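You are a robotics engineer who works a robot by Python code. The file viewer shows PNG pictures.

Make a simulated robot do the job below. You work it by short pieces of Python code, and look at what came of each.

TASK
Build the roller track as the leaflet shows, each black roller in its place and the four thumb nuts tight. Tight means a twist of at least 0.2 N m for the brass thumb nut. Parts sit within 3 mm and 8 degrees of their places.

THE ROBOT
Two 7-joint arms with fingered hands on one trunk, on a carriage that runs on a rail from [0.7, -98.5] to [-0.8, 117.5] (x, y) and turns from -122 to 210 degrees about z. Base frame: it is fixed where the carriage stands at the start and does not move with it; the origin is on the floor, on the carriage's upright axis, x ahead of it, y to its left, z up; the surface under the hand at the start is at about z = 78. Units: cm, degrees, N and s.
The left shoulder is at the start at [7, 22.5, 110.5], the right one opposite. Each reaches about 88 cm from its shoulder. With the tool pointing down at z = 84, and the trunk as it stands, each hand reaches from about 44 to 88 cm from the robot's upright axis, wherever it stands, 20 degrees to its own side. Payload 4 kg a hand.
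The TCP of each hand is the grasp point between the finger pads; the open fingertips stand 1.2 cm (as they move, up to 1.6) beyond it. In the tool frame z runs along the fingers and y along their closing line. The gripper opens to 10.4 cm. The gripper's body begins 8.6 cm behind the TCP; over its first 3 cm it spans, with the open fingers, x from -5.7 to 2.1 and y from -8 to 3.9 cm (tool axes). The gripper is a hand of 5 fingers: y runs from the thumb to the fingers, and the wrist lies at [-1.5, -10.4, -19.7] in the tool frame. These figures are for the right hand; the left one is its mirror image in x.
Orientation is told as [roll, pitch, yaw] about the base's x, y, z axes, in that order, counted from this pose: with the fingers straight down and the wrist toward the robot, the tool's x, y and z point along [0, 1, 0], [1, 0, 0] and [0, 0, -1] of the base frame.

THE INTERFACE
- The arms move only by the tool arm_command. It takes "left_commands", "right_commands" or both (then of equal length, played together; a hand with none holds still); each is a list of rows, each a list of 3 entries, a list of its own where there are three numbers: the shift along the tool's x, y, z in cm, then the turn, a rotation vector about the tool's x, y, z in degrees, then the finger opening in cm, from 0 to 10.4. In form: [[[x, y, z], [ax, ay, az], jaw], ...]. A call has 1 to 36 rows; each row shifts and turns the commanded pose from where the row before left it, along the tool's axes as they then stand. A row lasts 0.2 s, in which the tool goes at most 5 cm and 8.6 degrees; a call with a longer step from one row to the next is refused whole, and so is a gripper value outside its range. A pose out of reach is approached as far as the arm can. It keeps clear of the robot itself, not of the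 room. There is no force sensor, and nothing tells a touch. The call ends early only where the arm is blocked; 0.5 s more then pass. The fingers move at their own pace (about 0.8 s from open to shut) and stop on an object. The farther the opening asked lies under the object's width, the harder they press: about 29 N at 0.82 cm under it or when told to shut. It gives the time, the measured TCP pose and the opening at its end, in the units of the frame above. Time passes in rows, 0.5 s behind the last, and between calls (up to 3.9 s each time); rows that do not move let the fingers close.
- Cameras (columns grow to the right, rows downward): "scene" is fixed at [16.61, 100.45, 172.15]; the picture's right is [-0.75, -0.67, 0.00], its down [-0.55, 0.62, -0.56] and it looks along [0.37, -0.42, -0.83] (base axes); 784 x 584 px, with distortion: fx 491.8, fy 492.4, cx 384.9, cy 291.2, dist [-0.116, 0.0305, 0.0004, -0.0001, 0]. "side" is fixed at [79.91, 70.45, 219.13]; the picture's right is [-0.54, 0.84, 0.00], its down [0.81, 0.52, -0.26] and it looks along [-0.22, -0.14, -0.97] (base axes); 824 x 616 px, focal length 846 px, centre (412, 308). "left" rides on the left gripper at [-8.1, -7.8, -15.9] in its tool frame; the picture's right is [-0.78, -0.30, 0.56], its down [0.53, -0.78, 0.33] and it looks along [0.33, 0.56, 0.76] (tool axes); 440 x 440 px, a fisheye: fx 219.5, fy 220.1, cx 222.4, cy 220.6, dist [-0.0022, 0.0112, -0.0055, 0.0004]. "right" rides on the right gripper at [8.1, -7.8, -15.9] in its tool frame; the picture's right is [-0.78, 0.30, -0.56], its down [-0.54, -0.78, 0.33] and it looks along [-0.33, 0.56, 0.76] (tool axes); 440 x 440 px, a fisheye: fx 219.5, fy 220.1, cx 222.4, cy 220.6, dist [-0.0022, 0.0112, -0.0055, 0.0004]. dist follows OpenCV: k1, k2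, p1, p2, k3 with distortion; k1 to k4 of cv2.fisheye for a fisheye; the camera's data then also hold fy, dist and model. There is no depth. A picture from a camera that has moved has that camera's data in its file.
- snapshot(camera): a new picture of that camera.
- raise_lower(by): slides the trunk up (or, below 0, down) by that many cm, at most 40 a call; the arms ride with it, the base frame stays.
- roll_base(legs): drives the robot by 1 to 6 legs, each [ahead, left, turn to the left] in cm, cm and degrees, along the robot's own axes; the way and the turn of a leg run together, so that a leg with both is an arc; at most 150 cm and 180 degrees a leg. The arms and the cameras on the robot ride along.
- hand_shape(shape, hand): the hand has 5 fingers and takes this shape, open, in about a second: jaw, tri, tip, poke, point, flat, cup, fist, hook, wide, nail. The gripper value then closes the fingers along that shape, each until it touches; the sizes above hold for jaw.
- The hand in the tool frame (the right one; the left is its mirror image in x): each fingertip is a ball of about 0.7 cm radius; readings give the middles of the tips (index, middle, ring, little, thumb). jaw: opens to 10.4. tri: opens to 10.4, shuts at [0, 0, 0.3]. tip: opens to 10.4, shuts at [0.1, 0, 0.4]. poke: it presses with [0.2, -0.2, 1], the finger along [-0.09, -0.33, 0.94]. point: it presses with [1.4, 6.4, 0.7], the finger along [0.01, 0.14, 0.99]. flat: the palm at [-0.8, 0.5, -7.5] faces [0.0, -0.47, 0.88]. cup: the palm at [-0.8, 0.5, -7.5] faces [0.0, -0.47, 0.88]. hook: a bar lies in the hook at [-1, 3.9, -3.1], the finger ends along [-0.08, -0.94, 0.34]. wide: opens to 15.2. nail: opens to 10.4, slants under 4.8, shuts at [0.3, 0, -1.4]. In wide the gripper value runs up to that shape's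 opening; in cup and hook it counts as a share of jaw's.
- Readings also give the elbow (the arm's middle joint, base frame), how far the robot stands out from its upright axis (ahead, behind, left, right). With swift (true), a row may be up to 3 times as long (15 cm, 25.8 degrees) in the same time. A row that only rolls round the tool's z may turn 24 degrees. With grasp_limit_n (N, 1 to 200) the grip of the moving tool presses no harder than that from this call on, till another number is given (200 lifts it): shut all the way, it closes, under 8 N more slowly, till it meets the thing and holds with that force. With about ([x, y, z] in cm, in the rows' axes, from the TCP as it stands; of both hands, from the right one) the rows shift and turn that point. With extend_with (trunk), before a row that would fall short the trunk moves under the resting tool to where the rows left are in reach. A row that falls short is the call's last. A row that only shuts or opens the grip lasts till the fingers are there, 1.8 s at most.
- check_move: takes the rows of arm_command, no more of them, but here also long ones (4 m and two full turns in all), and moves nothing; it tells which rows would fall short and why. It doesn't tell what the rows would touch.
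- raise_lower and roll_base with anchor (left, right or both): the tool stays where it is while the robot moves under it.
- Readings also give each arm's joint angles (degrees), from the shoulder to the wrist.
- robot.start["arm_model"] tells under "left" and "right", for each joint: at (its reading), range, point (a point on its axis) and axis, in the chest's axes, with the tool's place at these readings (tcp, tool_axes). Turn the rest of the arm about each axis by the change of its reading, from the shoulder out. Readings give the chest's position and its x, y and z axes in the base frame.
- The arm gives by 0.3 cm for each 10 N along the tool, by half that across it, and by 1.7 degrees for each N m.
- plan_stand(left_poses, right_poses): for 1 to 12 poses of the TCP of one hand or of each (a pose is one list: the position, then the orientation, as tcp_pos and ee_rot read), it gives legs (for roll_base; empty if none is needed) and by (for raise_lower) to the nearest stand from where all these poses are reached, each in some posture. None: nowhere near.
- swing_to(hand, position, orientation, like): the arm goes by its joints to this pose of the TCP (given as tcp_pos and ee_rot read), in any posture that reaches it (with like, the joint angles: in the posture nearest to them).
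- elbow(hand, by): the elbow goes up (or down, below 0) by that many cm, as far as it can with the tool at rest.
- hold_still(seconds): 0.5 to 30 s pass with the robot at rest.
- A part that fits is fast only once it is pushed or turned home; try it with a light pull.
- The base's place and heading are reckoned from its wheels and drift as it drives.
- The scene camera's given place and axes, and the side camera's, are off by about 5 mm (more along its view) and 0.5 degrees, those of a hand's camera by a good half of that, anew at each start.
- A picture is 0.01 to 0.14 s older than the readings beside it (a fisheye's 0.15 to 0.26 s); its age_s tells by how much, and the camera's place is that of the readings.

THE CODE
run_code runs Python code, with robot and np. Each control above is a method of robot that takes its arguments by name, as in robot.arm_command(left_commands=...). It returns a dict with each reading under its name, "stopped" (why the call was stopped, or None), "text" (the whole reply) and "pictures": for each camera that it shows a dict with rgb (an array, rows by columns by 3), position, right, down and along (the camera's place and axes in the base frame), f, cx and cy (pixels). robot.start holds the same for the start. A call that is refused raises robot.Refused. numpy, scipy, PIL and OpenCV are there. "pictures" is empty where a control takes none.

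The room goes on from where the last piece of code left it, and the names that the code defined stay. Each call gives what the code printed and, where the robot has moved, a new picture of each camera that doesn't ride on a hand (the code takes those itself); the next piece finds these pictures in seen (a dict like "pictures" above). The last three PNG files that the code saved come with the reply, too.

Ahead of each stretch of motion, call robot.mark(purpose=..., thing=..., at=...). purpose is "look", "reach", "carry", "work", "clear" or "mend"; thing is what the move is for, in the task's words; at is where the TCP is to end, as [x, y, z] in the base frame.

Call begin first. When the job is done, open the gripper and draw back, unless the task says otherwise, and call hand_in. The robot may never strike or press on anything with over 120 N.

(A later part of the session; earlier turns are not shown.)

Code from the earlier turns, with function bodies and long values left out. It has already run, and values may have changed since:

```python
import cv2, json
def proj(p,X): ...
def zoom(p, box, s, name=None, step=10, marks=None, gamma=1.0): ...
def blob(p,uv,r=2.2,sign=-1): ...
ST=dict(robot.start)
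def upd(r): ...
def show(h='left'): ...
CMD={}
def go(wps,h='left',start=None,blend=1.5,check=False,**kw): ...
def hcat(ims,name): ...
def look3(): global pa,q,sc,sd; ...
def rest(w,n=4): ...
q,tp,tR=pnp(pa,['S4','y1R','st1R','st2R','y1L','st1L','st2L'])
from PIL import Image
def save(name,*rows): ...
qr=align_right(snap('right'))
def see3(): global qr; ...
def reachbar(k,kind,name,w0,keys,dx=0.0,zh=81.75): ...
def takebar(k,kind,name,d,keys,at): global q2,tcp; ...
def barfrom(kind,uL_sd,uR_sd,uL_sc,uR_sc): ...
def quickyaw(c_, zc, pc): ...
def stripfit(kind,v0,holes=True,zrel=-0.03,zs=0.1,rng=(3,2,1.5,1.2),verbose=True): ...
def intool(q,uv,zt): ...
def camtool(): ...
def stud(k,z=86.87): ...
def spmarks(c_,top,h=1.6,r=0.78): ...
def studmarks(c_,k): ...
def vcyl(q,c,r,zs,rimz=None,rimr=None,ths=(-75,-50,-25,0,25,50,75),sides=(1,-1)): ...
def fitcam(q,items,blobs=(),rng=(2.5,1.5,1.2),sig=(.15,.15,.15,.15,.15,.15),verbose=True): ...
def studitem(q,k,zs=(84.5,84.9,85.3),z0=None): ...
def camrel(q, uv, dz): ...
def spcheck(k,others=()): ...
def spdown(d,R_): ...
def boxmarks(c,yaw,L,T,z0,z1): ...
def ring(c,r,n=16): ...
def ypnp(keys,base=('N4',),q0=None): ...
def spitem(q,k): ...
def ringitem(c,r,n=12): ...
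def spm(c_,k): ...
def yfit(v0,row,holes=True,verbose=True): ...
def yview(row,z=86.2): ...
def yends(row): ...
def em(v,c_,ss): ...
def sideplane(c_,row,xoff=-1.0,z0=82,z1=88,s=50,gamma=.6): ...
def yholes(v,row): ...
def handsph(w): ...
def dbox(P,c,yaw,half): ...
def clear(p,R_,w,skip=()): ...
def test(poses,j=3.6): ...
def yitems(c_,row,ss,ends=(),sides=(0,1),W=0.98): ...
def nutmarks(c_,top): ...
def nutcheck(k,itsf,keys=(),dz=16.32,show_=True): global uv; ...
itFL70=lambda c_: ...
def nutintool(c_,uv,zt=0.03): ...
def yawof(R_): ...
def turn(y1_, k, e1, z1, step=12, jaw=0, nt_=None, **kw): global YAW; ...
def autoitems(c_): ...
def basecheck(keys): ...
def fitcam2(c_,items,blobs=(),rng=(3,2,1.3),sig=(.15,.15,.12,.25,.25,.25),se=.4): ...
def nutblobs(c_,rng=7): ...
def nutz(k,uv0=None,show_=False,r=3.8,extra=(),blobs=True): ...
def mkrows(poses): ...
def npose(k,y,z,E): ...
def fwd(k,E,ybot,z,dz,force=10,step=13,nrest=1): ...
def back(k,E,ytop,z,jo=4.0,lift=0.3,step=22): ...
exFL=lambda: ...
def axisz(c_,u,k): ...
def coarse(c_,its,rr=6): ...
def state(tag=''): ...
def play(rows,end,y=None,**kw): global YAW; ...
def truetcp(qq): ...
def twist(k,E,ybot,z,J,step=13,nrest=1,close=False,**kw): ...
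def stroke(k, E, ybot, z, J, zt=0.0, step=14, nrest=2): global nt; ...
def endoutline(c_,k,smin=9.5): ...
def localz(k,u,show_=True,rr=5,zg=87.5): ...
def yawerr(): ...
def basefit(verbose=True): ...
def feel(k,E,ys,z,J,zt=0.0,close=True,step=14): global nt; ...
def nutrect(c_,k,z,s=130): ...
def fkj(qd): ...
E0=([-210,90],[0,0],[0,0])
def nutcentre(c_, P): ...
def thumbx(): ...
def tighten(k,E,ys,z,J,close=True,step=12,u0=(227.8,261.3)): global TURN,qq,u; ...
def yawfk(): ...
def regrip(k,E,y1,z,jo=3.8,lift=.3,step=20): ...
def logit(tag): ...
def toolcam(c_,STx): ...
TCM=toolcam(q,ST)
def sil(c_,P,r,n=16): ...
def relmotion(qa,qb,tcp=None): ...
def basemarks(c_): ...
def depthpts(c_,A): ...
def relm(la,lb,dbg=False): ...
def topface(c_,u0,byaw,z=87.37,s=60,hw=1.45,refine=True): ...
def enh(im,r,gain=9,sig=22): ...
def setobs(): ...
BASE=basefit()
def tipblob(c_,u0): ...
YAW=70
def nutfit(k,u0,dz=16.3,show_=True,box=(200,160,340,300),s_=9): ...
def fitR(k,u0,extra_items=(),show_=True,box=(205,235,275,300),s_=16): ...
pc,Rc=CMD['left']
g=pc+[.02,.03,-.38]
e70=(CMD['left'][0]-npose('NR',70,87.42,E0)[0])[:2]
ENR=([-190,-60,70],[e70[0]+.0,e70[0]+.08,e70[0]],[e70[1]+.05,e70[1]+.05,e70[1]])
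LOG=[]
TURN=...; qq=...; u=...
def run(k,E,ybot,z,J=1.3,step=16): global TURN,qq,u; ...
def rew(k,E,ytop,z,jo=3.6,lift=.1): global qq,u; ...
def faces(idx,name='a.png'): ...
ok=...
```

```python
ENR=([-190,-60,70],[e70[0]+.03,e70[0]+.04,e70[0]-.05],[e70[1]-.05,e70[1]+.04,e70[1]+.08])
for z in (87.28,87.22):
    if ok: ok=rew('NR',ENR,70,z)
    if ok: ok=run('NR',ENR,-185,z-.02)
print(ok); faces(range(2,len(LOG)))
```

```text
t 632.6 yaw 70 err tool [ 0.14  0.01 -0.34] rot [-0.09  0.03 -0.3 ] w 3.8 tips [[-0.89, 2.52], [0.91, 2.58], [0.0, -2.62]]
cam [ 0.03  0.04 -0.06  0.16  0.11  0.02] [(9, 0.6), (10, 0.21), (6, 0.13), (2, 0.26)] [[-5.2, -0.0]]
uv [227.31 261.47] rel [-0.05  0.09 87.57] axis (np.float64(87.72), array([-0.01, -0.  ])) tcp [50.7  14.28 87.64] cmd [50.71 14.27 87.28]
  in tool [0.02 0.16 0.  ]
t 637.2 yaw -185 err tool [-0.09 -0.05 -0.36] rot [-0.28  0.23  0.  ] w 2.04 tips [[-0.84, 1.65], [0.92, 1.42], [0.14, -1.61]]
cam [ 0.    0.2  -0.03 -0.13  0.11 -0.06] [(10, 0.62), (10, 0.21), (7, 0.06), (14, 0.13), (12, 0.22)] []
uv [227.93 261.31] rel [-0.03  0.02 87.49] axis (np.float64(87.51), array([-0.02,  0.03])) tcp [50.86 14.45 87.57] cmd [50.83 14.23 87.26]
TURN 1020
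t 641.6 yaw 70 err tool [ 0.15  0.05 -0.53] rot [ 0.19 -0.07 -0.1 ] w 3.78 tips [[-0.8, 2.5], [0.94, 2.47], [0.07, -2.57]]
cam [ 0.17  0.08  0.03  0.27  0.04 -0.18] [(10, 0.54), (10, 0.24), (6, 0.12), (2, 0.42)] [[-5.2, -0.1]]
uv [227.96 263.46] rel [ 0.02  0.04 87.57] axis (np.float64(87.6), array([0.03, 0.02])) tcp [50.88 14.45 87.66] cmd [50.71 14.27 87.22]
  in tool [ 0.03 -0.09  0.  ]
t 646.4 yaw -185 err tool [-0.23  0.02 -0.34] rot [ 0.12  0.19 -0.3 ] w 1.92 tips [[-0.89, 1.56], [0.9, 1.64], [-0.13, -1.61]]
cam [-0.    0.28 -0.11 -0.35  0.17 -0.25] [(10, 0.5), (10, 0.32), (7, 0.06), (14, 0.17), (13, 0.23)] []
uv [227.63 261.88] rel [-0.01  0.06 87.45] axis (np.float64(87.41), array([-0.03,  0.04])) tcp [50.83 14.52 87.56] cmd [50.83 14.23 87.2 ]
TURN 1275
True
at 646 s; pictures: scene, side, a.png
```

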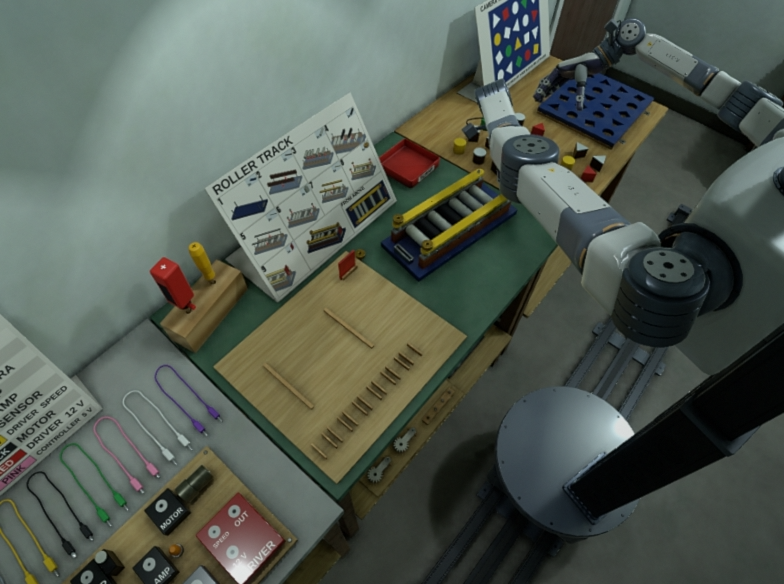

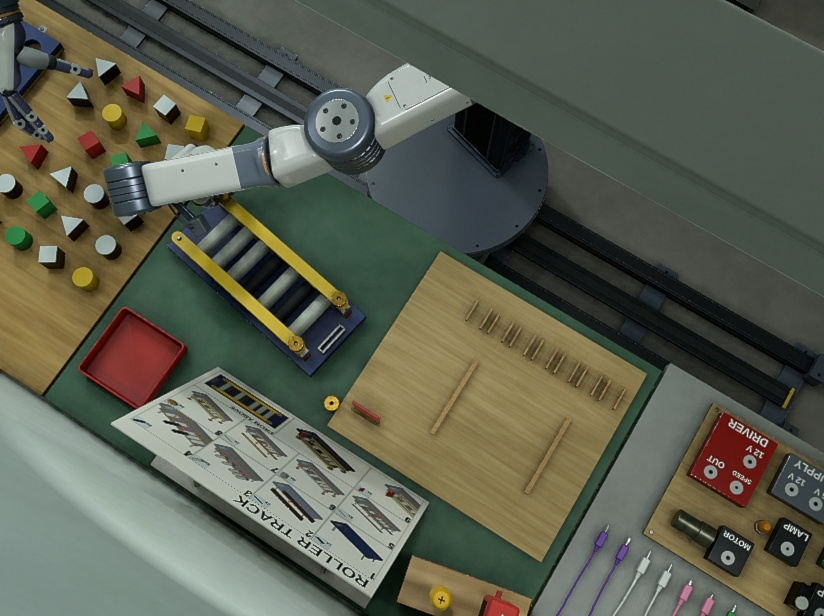

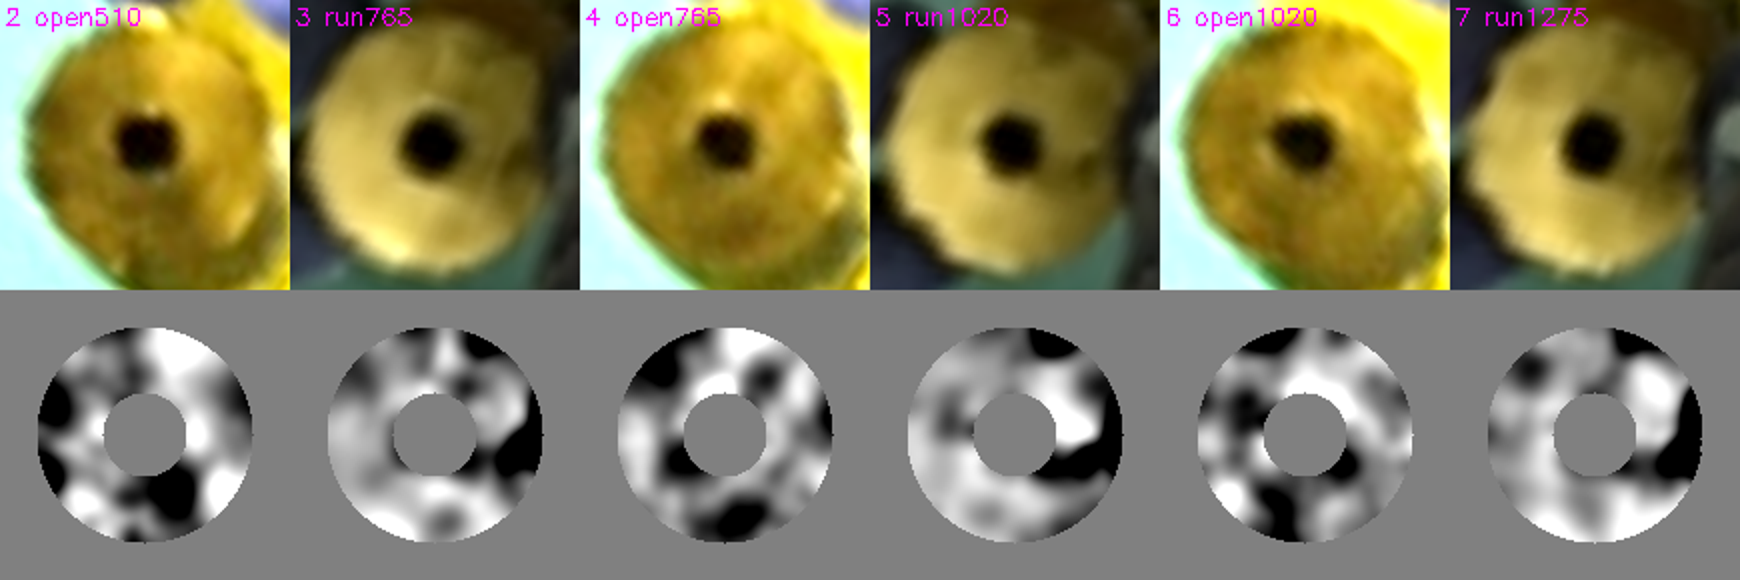

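```python
def part(k,E,y,z,J=1.3,close=False,step=14,tag='p',**kw):
    global TURN,u
    d=YAW-y; twist(k,E,y,z,J,step=step,nrest=2,close=close,**kw); TURN+=d
    look3(); LOG.append(('%s%d'%(tag,TURN),YAW,q,dict(ST),CMD['left'])); u=blob(q,(227,262),3.8); t=np.array(ST['left_fingertips']); clo=(t[0,1]+t[1,1])/2-t[4,1]
    print('   TURN',TURN,'uv',u.round(1),'closure %.2f'%clo,'fk',yawfk()); return abs(thumbx())<.2 and clo>2.9 and np.hypot(*(u-[227,262]))<2
ok=rew('NR',ENR,70,87.1)
if ok: ok=part('NR',ENR,-30,87.1,close=True)
print(ok); faces(range(6,len(LOG)))
```

```text
t 650.8 yaw 70 err tool [ 0.16 -0.06 -0.31] rot [ 0.13  0.06 -0.2 ] w 3.86 tips [[-0.82, 2.47], [0.89, 2.51], [0.11, -2.62]]
cam [ 0.07 -0.   -0.05  0.16  0.14  0.07] [(11, 0.55), (10, 0.27), (6, 0.17), (2, 0.49)] [[-5.2, -0.0]]
uv [226.49 262.1 ] rel [-0.05  0.17 87.35] axis (np.float64(87.59), array([0.03, 0.01])) tcp [50.8  14.34 87.43] cmd [50.71 14.27 87.1 ]
  in tool [0.11 0.13 0.  ]
t 654.1 yaw -30 err tool [ 0.19 -0.2  -0.38] rot [ 0.05  0.09 -0.4 ] w 1.34 tips [[-0.86, 1.27], [0.89, 1.39], [-0.02, -1.53]]
   TURN 1375 uv [226.3 262.4] closure 2.86 fk -0.12
False
at 654 s; pictures: scene, side, a.png
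```

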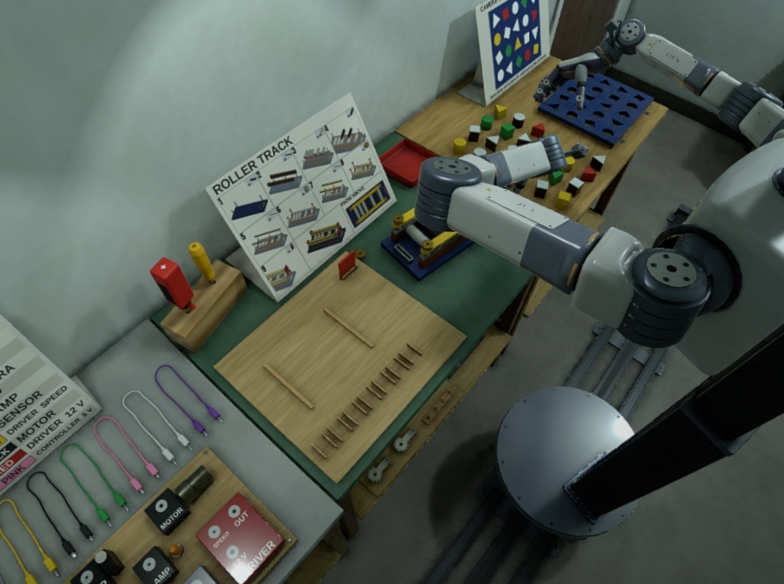

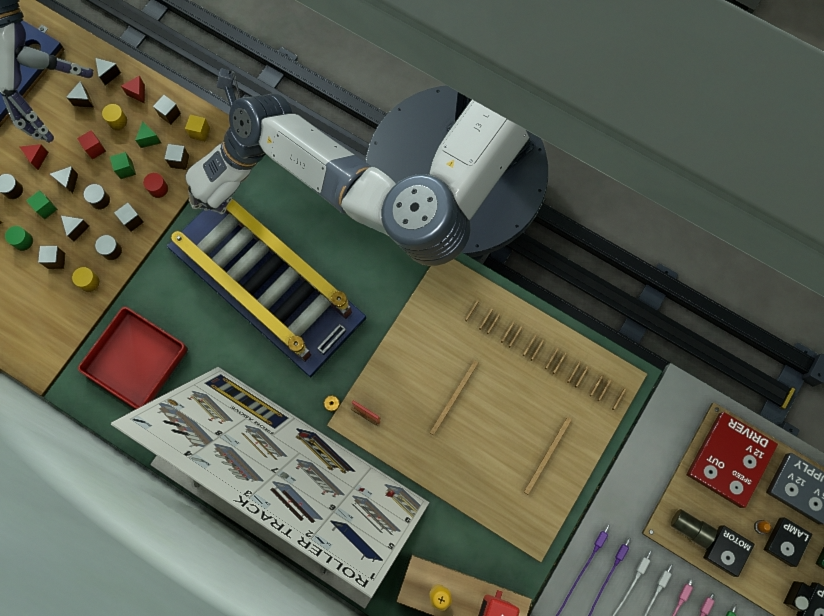

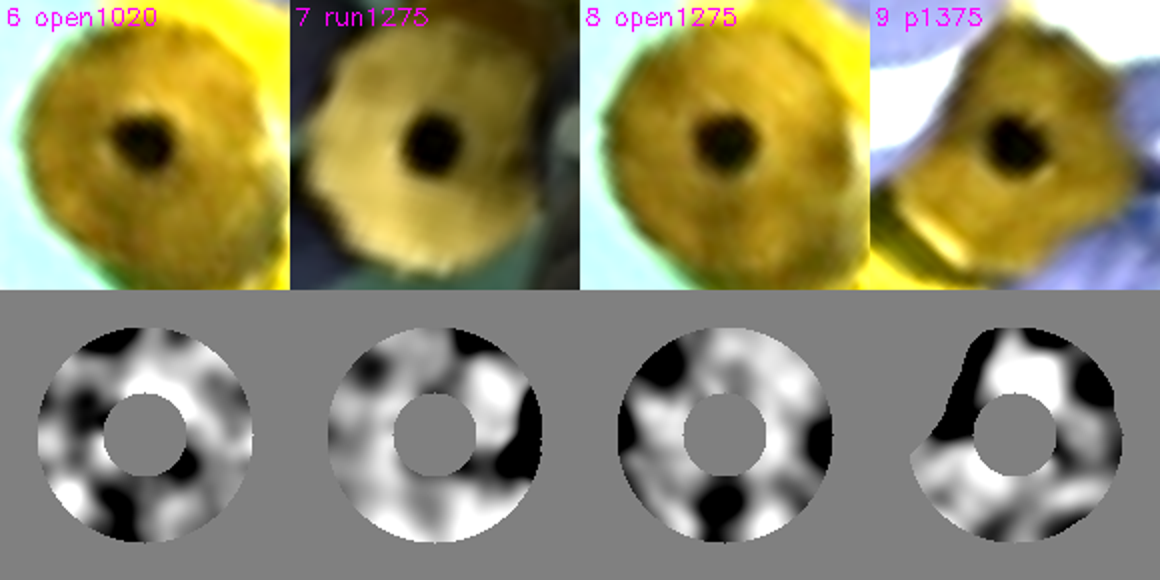

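```python
see3(); show(); qq,u=nutfit('NR',u,show_=False)
tp=np.array(ST['left_fingertips'])[[0,1,4]]; m=np.vstack([sil(TCM,P,.7,12) for P in tp])
a=np.array(zoom(q,(198,230,262,298),13,gamma=.6,marks=m))
u0=proj(qr,stud('NR',87)); x0=int(u0[0])-22; y0=int(u0[1])-24
b=np.array(zoom(qr,(x0,y0,x0+44,y0+44),20,gamma=.6,marks=proj(qr,ring(stud('NR',87.37),1.2,12))))
save('a.png',hcat([a,b]) if False else [a[:880],b[:880]])
```

```text
right shift [[-0.23000000417232513, -0.1899999976158142], [-0.4300000071525574, -0.23000000417232513], [-0.5600000023841858, -0.23000000417232513]]
t 654.1 stopped None pos [50.63, 14.56, 87.48] rot [0.0, 0.1, -30.4] w 1.34 q [81.1, 15.4, -105.7, 97.7, 40.2, -64.8, 84.0] elbow [46.14, 51.37, 116.61] chest [-0.22, 33.05, 122.47]
  tips [[-0.86, 1.27, 0.34], [0.89, 1.39, 0.45], [2.46, -0.39, -6.49], [3.71, -0.45, -7.0], [-0.02, -1.53, 0.32]]
cam [-0.07  0.01 -0.12 -0.02  0.06 -0.31] [(7, 0.15), (4, 0.3)] []
uv [226.33 262.4 ] rel [ 0.04  0.17 87.47] axis (np.float64(87.59), array([-0.04,  0.15])) tcp [50.63 14.42 87.5 ] cmd [50.71 14.3  87.1 ]
at 654 s; pictures: a.png
```

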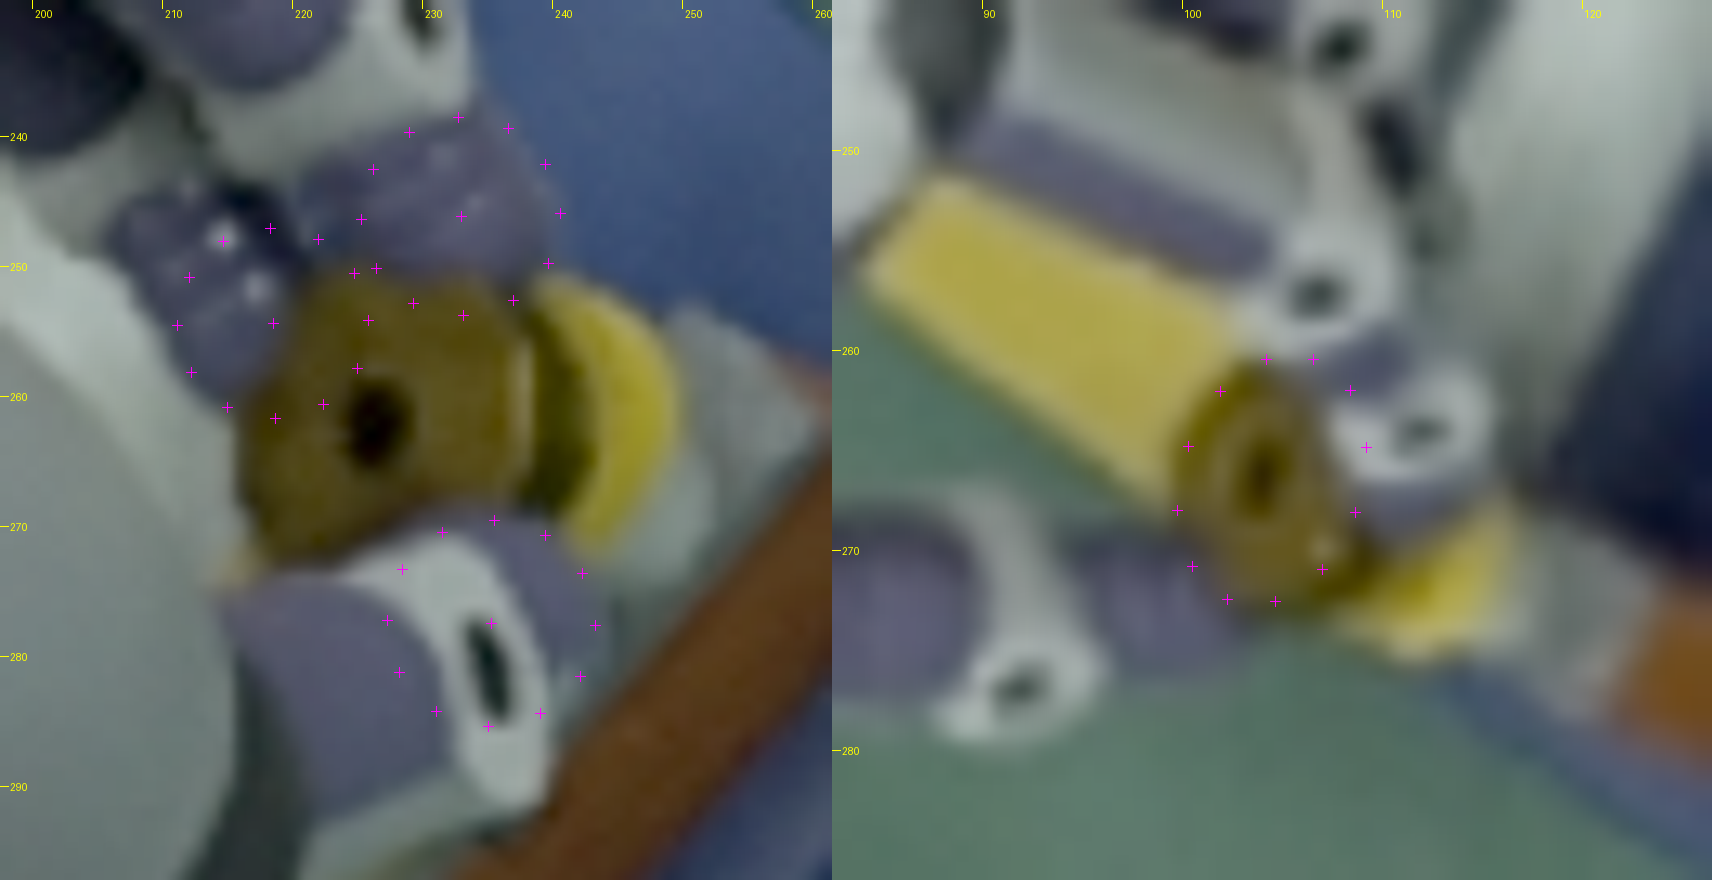

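```python
p,R_=npose('NR',-30,87.15,ENR)
rows,end=mkrows([CMD['left']+(3.0,),(p,R_,3.0)]); play(rows,end); look3(); LOG.append(('open%d'%TURN,YAW,q,dict(ST),CMD['left'])); u=blob(q,(227,262),3.8); print(u,nutintool(q,u,0.1))
ok=part('NR',ENR,-80,87.15,J=1.5,close=True,step=12.5)
print(ok); faces(range(8,len(LOG)))
```

```text
t 655.7 yaw -30 err tool [ 0.19 -0.22 -0.31] rot [ 0.1   0.17 -0.3 ] w 2.92 tips [[-0.91, 2.26], [0.98, 2.19], [-0.01, -2.25]]
[226.58 262.04] [0.21 0.16 0.1 ]
t 658.0 yaw -80 err tool [-0.17 -0.31 -0.42] rot [ 0.15 -0.28 -0.3 ] w 1.63 tips [[-0.8, 1.25], [0.87, 1.39], [-0.27, -1.32]]
   TURN 1425 uv [225.8 262.2] closure 2.64 fk -0.14
False
at 658 s; pictures: scene, side, a.png
```

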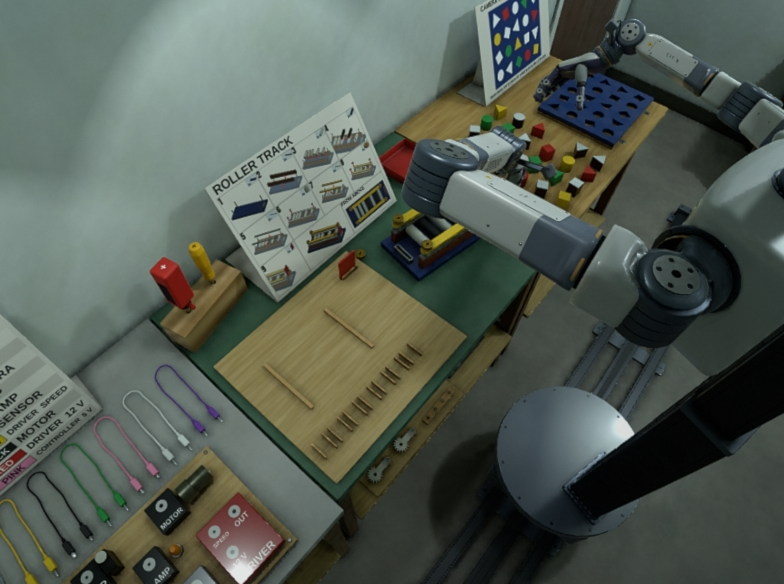

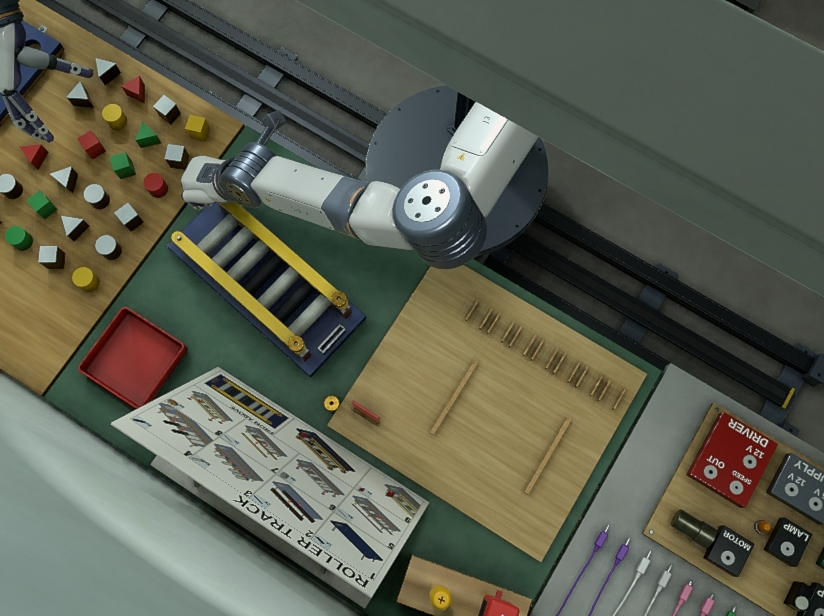

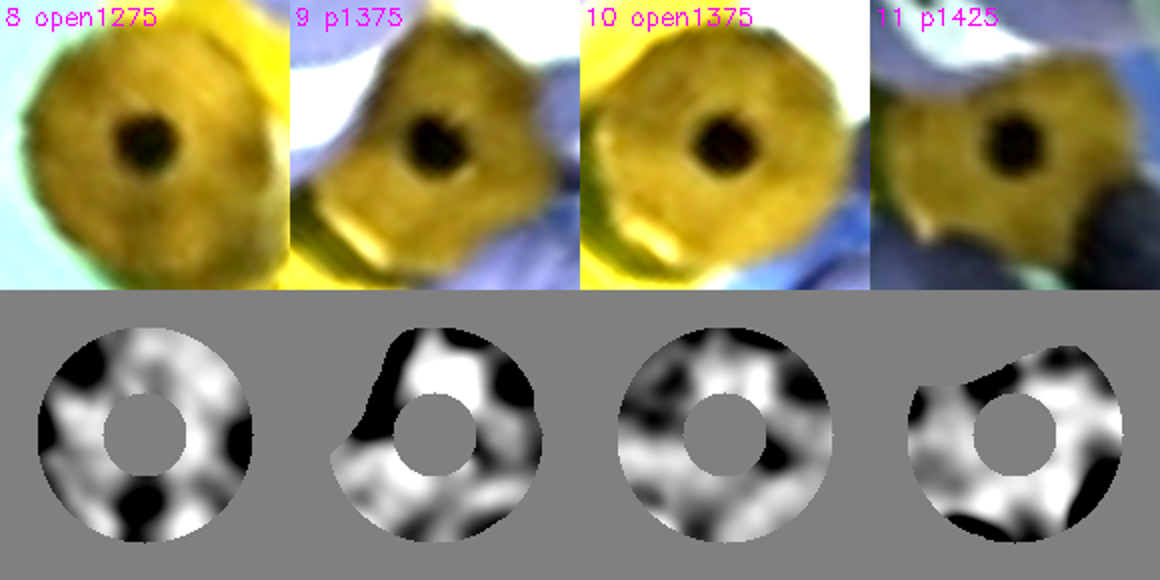

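```python
upd(robot.hold_still(seconds=.5)); state(); look3(); LOG.append(('held%d'%TURN,YAW,q,dict(ST),CMD['left']))
rows,end=mkrows([CMD['left']+(3.2,)]); play(rows,end); look3(); LOG.append(('open%d'%TURN,YAW,q,dict(ST),CMD['left'])); u=blob(q,(227,262),3.8); print(u,nutintool(q,u,0.1))
try: relm(LOG[-2],LOG[-1])
except Exception as e: print(e)
faces([8,10,11,12,13])
save('b.png',[np.array(zoom(LOG[i][2],(198,230,262,298),9,gamma=.6)) for i in (11,12,13)])
```

```text
yaw -80 err tool [-0.15 -0.28 -0.46] rot [ 0.13 -0.18 -0.3 ] w 1.62 tips [[-0.92, 1.32], [0.83, 1.51], [-0.24, -1.42]]
t 659.8 yaw -80 err tool [-0.16 -0.12 -0.57] rot [ 0.15 -0.28 -0.2 ] w 3.16 tips [[-0.95, 2.31], [0.72, 2.35], [-0.17, -2.36]]
[227.29 262.41] [0.11 0.1  0.1 ]
held1425->open1425 d [0.11 0.03 0.1 ] tilt [ 0.07 -0.01] YAW 0.124 +- 0.006 n 39 24 res 0.13
at 660 s; pictures: scene, side, a.png, b.png
```

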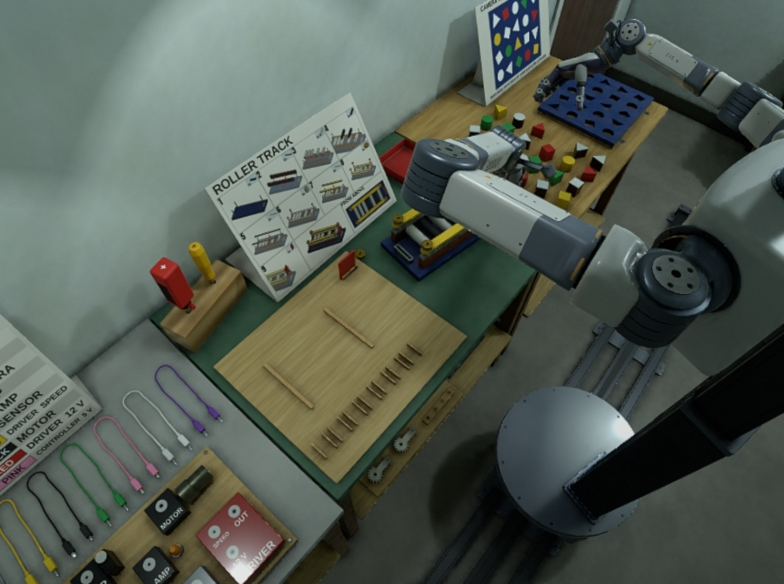

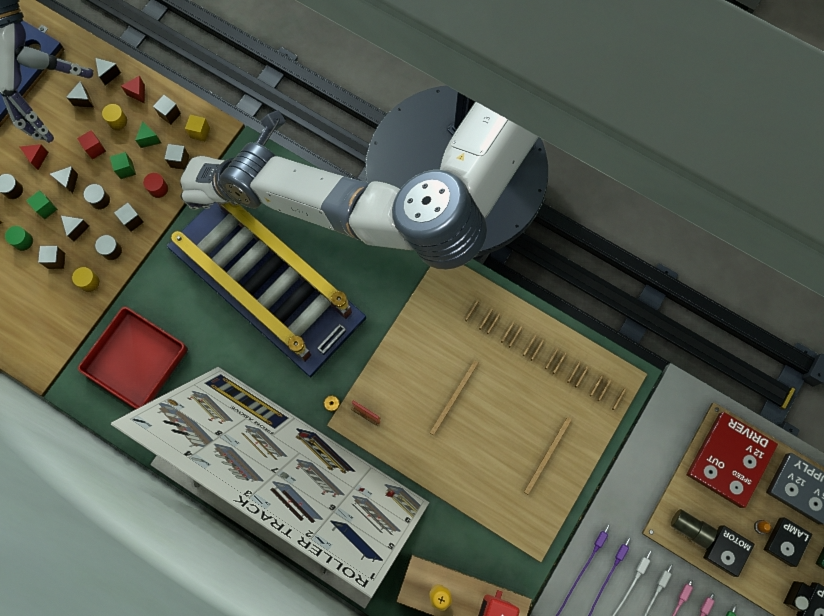

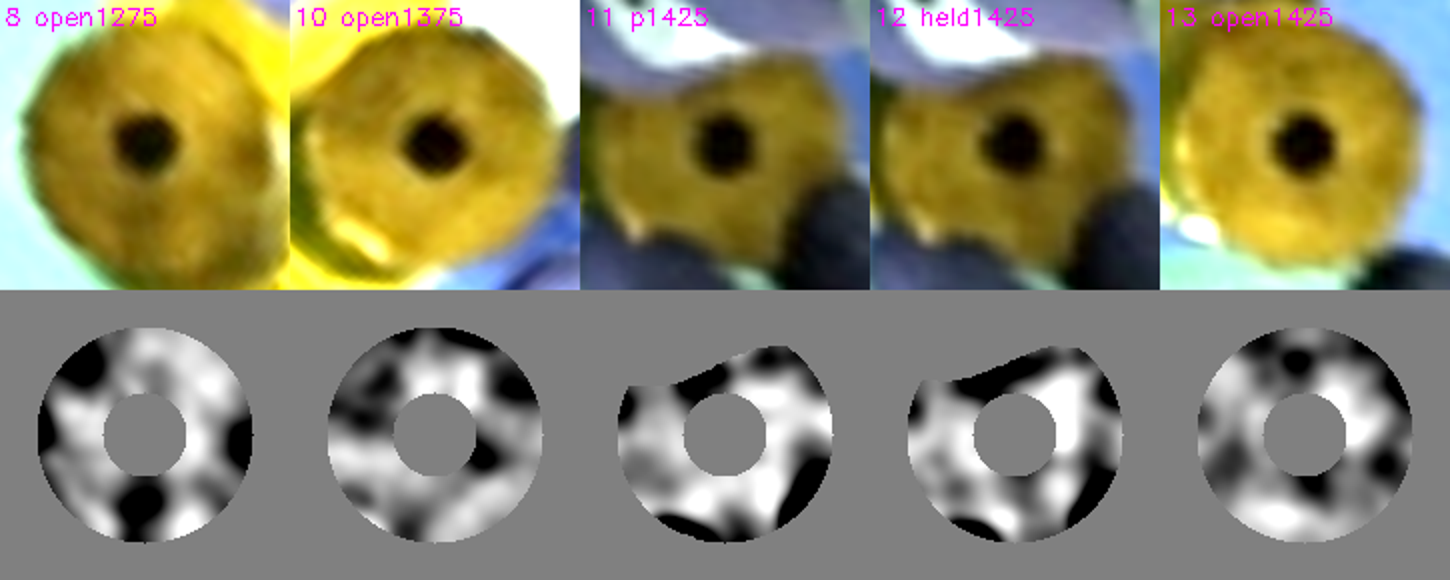

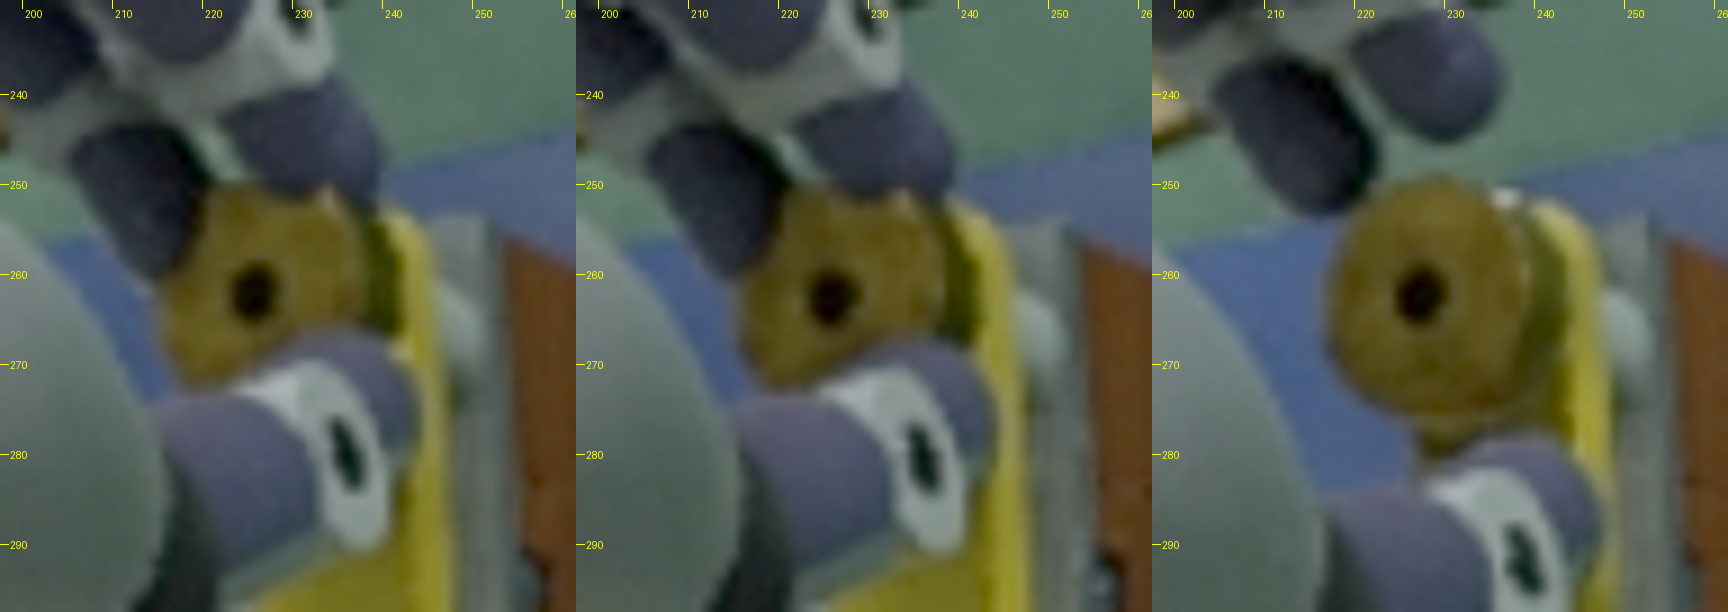

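```python
see3(); BASE=basefit(); qq,u=nutfit('NR',u,box=(190,200,330,340),s_=9); show()
for i in (8,9,10,11,12,13):
    c_=LOG[i][2]; print(LOG[i][0],LOG[i][4][0].round(2),LOG[i][3]['left_tcp_pos'],np.array(LOG[i][3]['left_fingertips'])[[0,1,4]].tolist())
u0=proj(qr,stud('NR',87)); x0=int(u0[0])-22; y0=int(u0[1])-24
zoom(qr,(x0,y0,x0+44,y0+44),20,'b.png',gamma=.6,marks=proj(qr,ring(stud('NR',87.37),1.2,12)))
```

```text
right shift [[-0.25, -0.1899999976158142], [-0.3799999952316284, -0.10999999940395355], [-0.5400000214576721, -0.12999999523162842]]
base [57.88 26.83 -9.3 ] [53, 34] was [57.92 26.88 -9.5 ]
cam [-0.1   0.02 -0.05 -0.03 -0.02 -0.13] [(9, 0.15), (6, 0.15), (9, 0.22), (8, 0.33)] []
uv [227.29 262.41] rel [-0.06  0.13 87.55] axis (np.float64(87.37), array([0.04, 0.06])) tcp [50.61 14.5  87.6 ] cmd [50.75 14.32 87.15]
t 659.8 stopped None pos [50.57, 14.41, 87.72] rot [0.3, 0.1, -80.2] w 3.16 q [89.8, 19.1, -115.7, 90.2, 81.6, -27.6, 11.8] elbow [46.49, 53.54, 121.27] chest [-0.27, 33.03, 122.22]
  tips [[-0.95, 2.31, 0.44], [0.72, 2.35, 0.43], [2.51, -0.69, -5.65], [3.57, -0.85, -6.2], [-0.17, -2.36, 0.23]]
open1275 [50.71 14.27 87.1 ] [50.54, 14.27, 87.41] [[-0.82, 2.47, 0.39], [0.89, 2.51, 0.42], [0.11, -2.62, 0.21]]
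p1375 [50.71 14.3  87.1 ] [50.63, 14.56, 87.48] [[-0.86, 1.27, 0.34], [0.89, 1.39, 0.45], [-0.02, -1.53, 0.32]]
open1375 [50.71 14.3  87.15] [50.62, 14.57, 87.46] [[-0.91, 2.26, 0.43], [0.98, 2.19, 0.42], [-0.01, -2.25, 0.22]]
p1425 [50.75 14.32 87.15] [50.53, 14.59, 87.57] [[-0.8, 1.25, 0.32], [0.87, 1.39, 0.33], [-0.27, -1.32, 0.24]]
held1425 [50.75 14.32 87.15] [50.55, 14.57, 87.61] [[-0.92, 1.32, 0.33], [0.83, 1.51, 0.3], [-0.24, -1.42, 0.22]]
open1425 [50.75 14.32 87.15] [50.57, 14.41, 87.72] [[-0.95, 2.31, 0.44], [0.72, 2.35, 0.43], [-0.17, -2.36, 0.23]]
at 660 s; pictures: a.png, b.png
```

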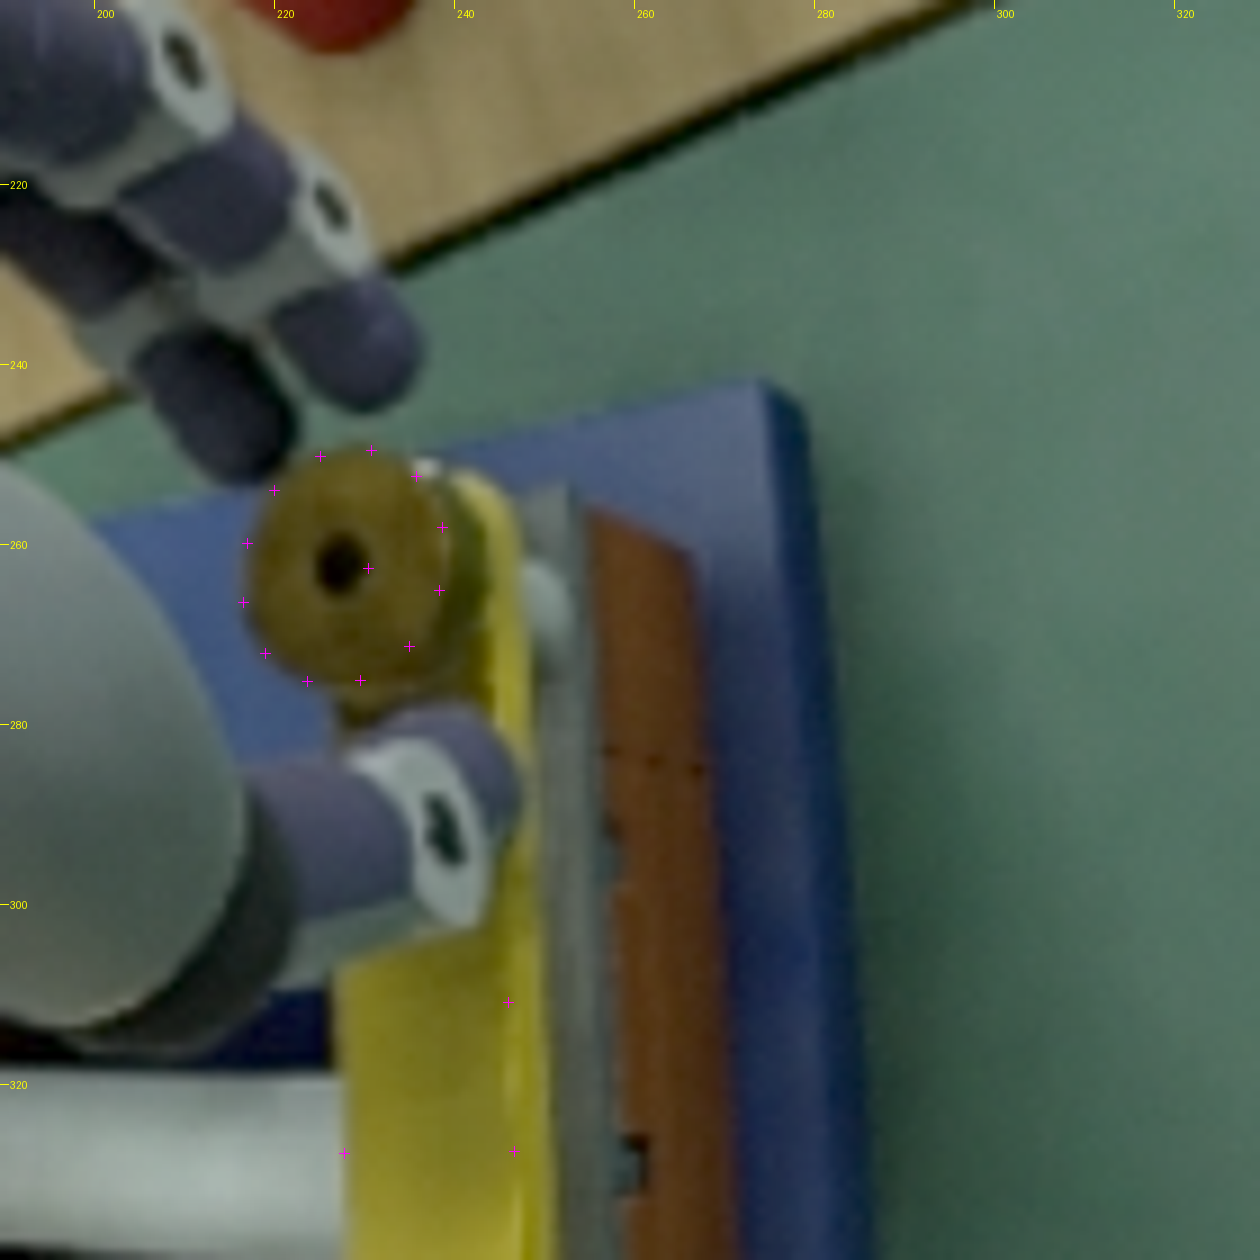

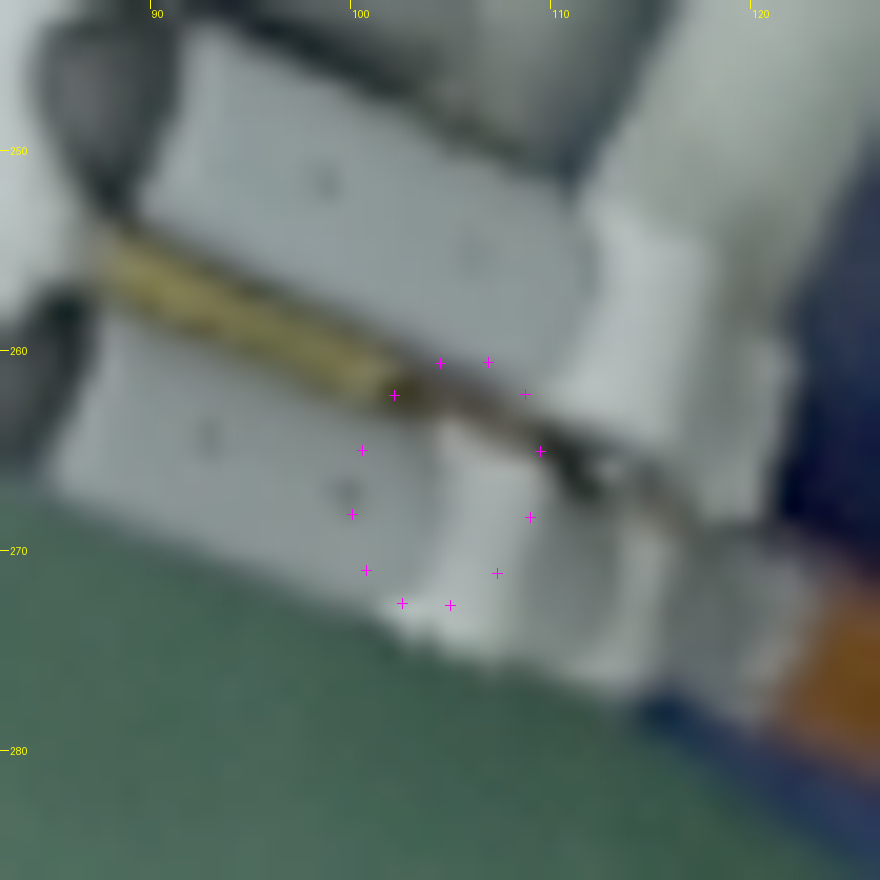

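```python
def setE(E,y,d):
    ys=list(E[0]); ex=list(E[1]); ey=list(E[2]); e=[np.interp(y,ys,ex)+d[0],np.interp(y,ys,ey)+d[1]]
    keep=[i for i,v in enumerate(ys) if abs(v-y)>25]; pts=sorted([(ys[i],ex[i],ey[i]) for i in keep]+[(y,e[0],e[1])])
    return ([p[0] for p in pts],[p[1] for p in pts],[p[2] for p in pts])
BASE=np.array([57.92,26.88,-9.5])
ENR=setE(ENR,-30,(.17,.08)); ENR=setE(ENR,-80,(.145-.17*110/160,-.076-.08*110/160)); print(np.round(ENR,2))
p,R_=npose('NR',-80,86.9,ENR); print(p-CMD['left'][0])
rows,end=mkrows([(p,R_,3.2),(p,R_,1.4)]); play(rows,end); look3(); u=blob(q,(226,262),3.8); print(u)
t=np.array(ST['left_fingertips']); print('closure',(t[0,1]+t[1,1])/2-t[4,1],t[[0,1,4],2])
ok=part('NR',ENR,-130,86.93,J=1.4,step=12.5)
print(ok); faces([10,13,14])
```

```text
[[-190.    -80.    -30.     70.  ]
 [   0.01    0.05    0.17   -0.07]
 [  -0.19   -0.25   -0.01   -0.06]]
[ 0.02 -0.13 -0.25]
t 661.1 yaw -80 err tool [-0.13 -0.17 -0.6 ] rot [ 0.25 -0.26 -0.2 ] w 1.73 tips [[-0.95, 1.05], [0.89, 1.05], [-0.13, -1.4]]
[226.17 262.06]
closure 2.45 [0.31 0.32 0.23]
t 663.7 yaw -130 err tool [-0.24 -0.08 -0.52] rot [ 0.05  0.22 -0.2 ] w 1.56 tips [[-0.93, 1.24], [0.89, 1.05], [-0.01, -1.61]]
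   TURN 1475 uv [227.1 262.4] closure 2.75 fk 0.04
False
at 664 s; pictures: scene, side, a.png
```

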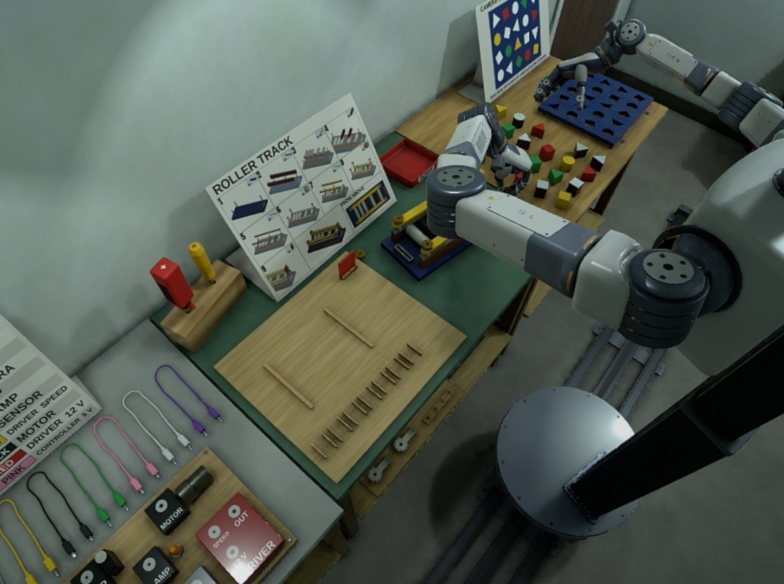

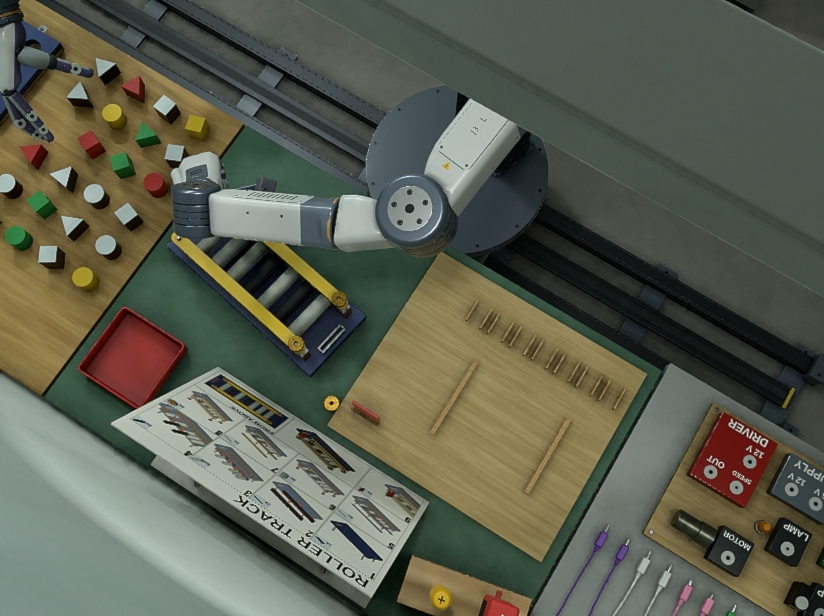

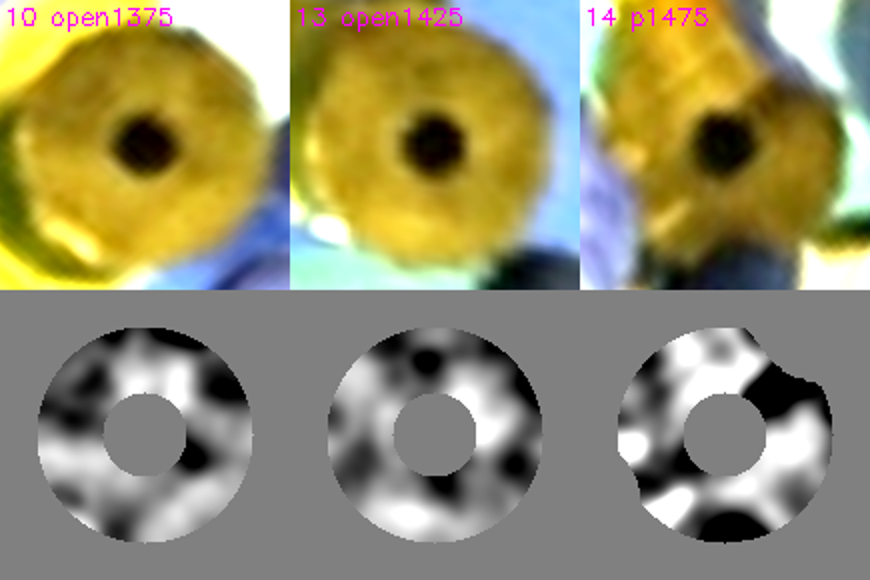

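```python
def log(tag):
    global u
    look3(); LOG.append(('%s%d'%(tag,TURN),YAW,q,dict(ST),CMD['left'])); u=blob(q,(227,262),3.8); t=np.array(ST['left_fingertips']); clo=(t[0,1]+t[1,1])/2-t[4,1]
    print('   ',len(LOG)-1,LOG[-1][0],'uv',u.round(1),'in tool',nutintool(q,u,0.0)[:2].round(2),'closure %.2f'%clo,'z',ST['left_tcp_pos'][2]); return clo
def close(J=1.4,**kw):
    rows,end=mkrows([CMD['left']+(J,)]); play(rows,end,**kw); return log('closed')
regrip('NR',ENR,-148,87.05,jo=3.4,lift=.3); log('open')
clo=close()
if clo>2.95: ok=part('NR',ENR,-188,87.05,J=1.4,step=10)
faces([13]+list(range(15,len(LOG))))
```

```text
t 670.5 yaw -148 err tool [-0.02  0.05 -0.35] rot [ 0.11 -0.17 -0.3 ] w 3.49 tips [[-0.83, 2.41], [0.88, 2.38], [0.07, -2.54]]
    15 open1475 uv [227.3 262.5] in tool [0.14 0.02] closure 4.94 z 87.4
t 671.8 yaw -148 err tool [-0.12 -0.04 -0.37] rot [ 0.11 -0.17 -0.2 ] w 1.98 tips [[-0.87, 1.51], [0.85, 1.43], [0.05, -1.53]]
    16 closed1475 uv [227.4 260.9] in tool [0.08 0.11] closure 3.00 z 87.42
t 673.5 yaw -188 err tool [ 0.09  0.08 -0.51] rot [ 0.01  0.1  -0.2 ] w 1.54 tips [[-0.92, 1.43], [0.87, 1.23], [-0.15, -1.42]]
   TURN 1515 uv [228.  260.6] closure 2.75 fk 0.05
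at 674 s; pictures: scene, side, a.png
```

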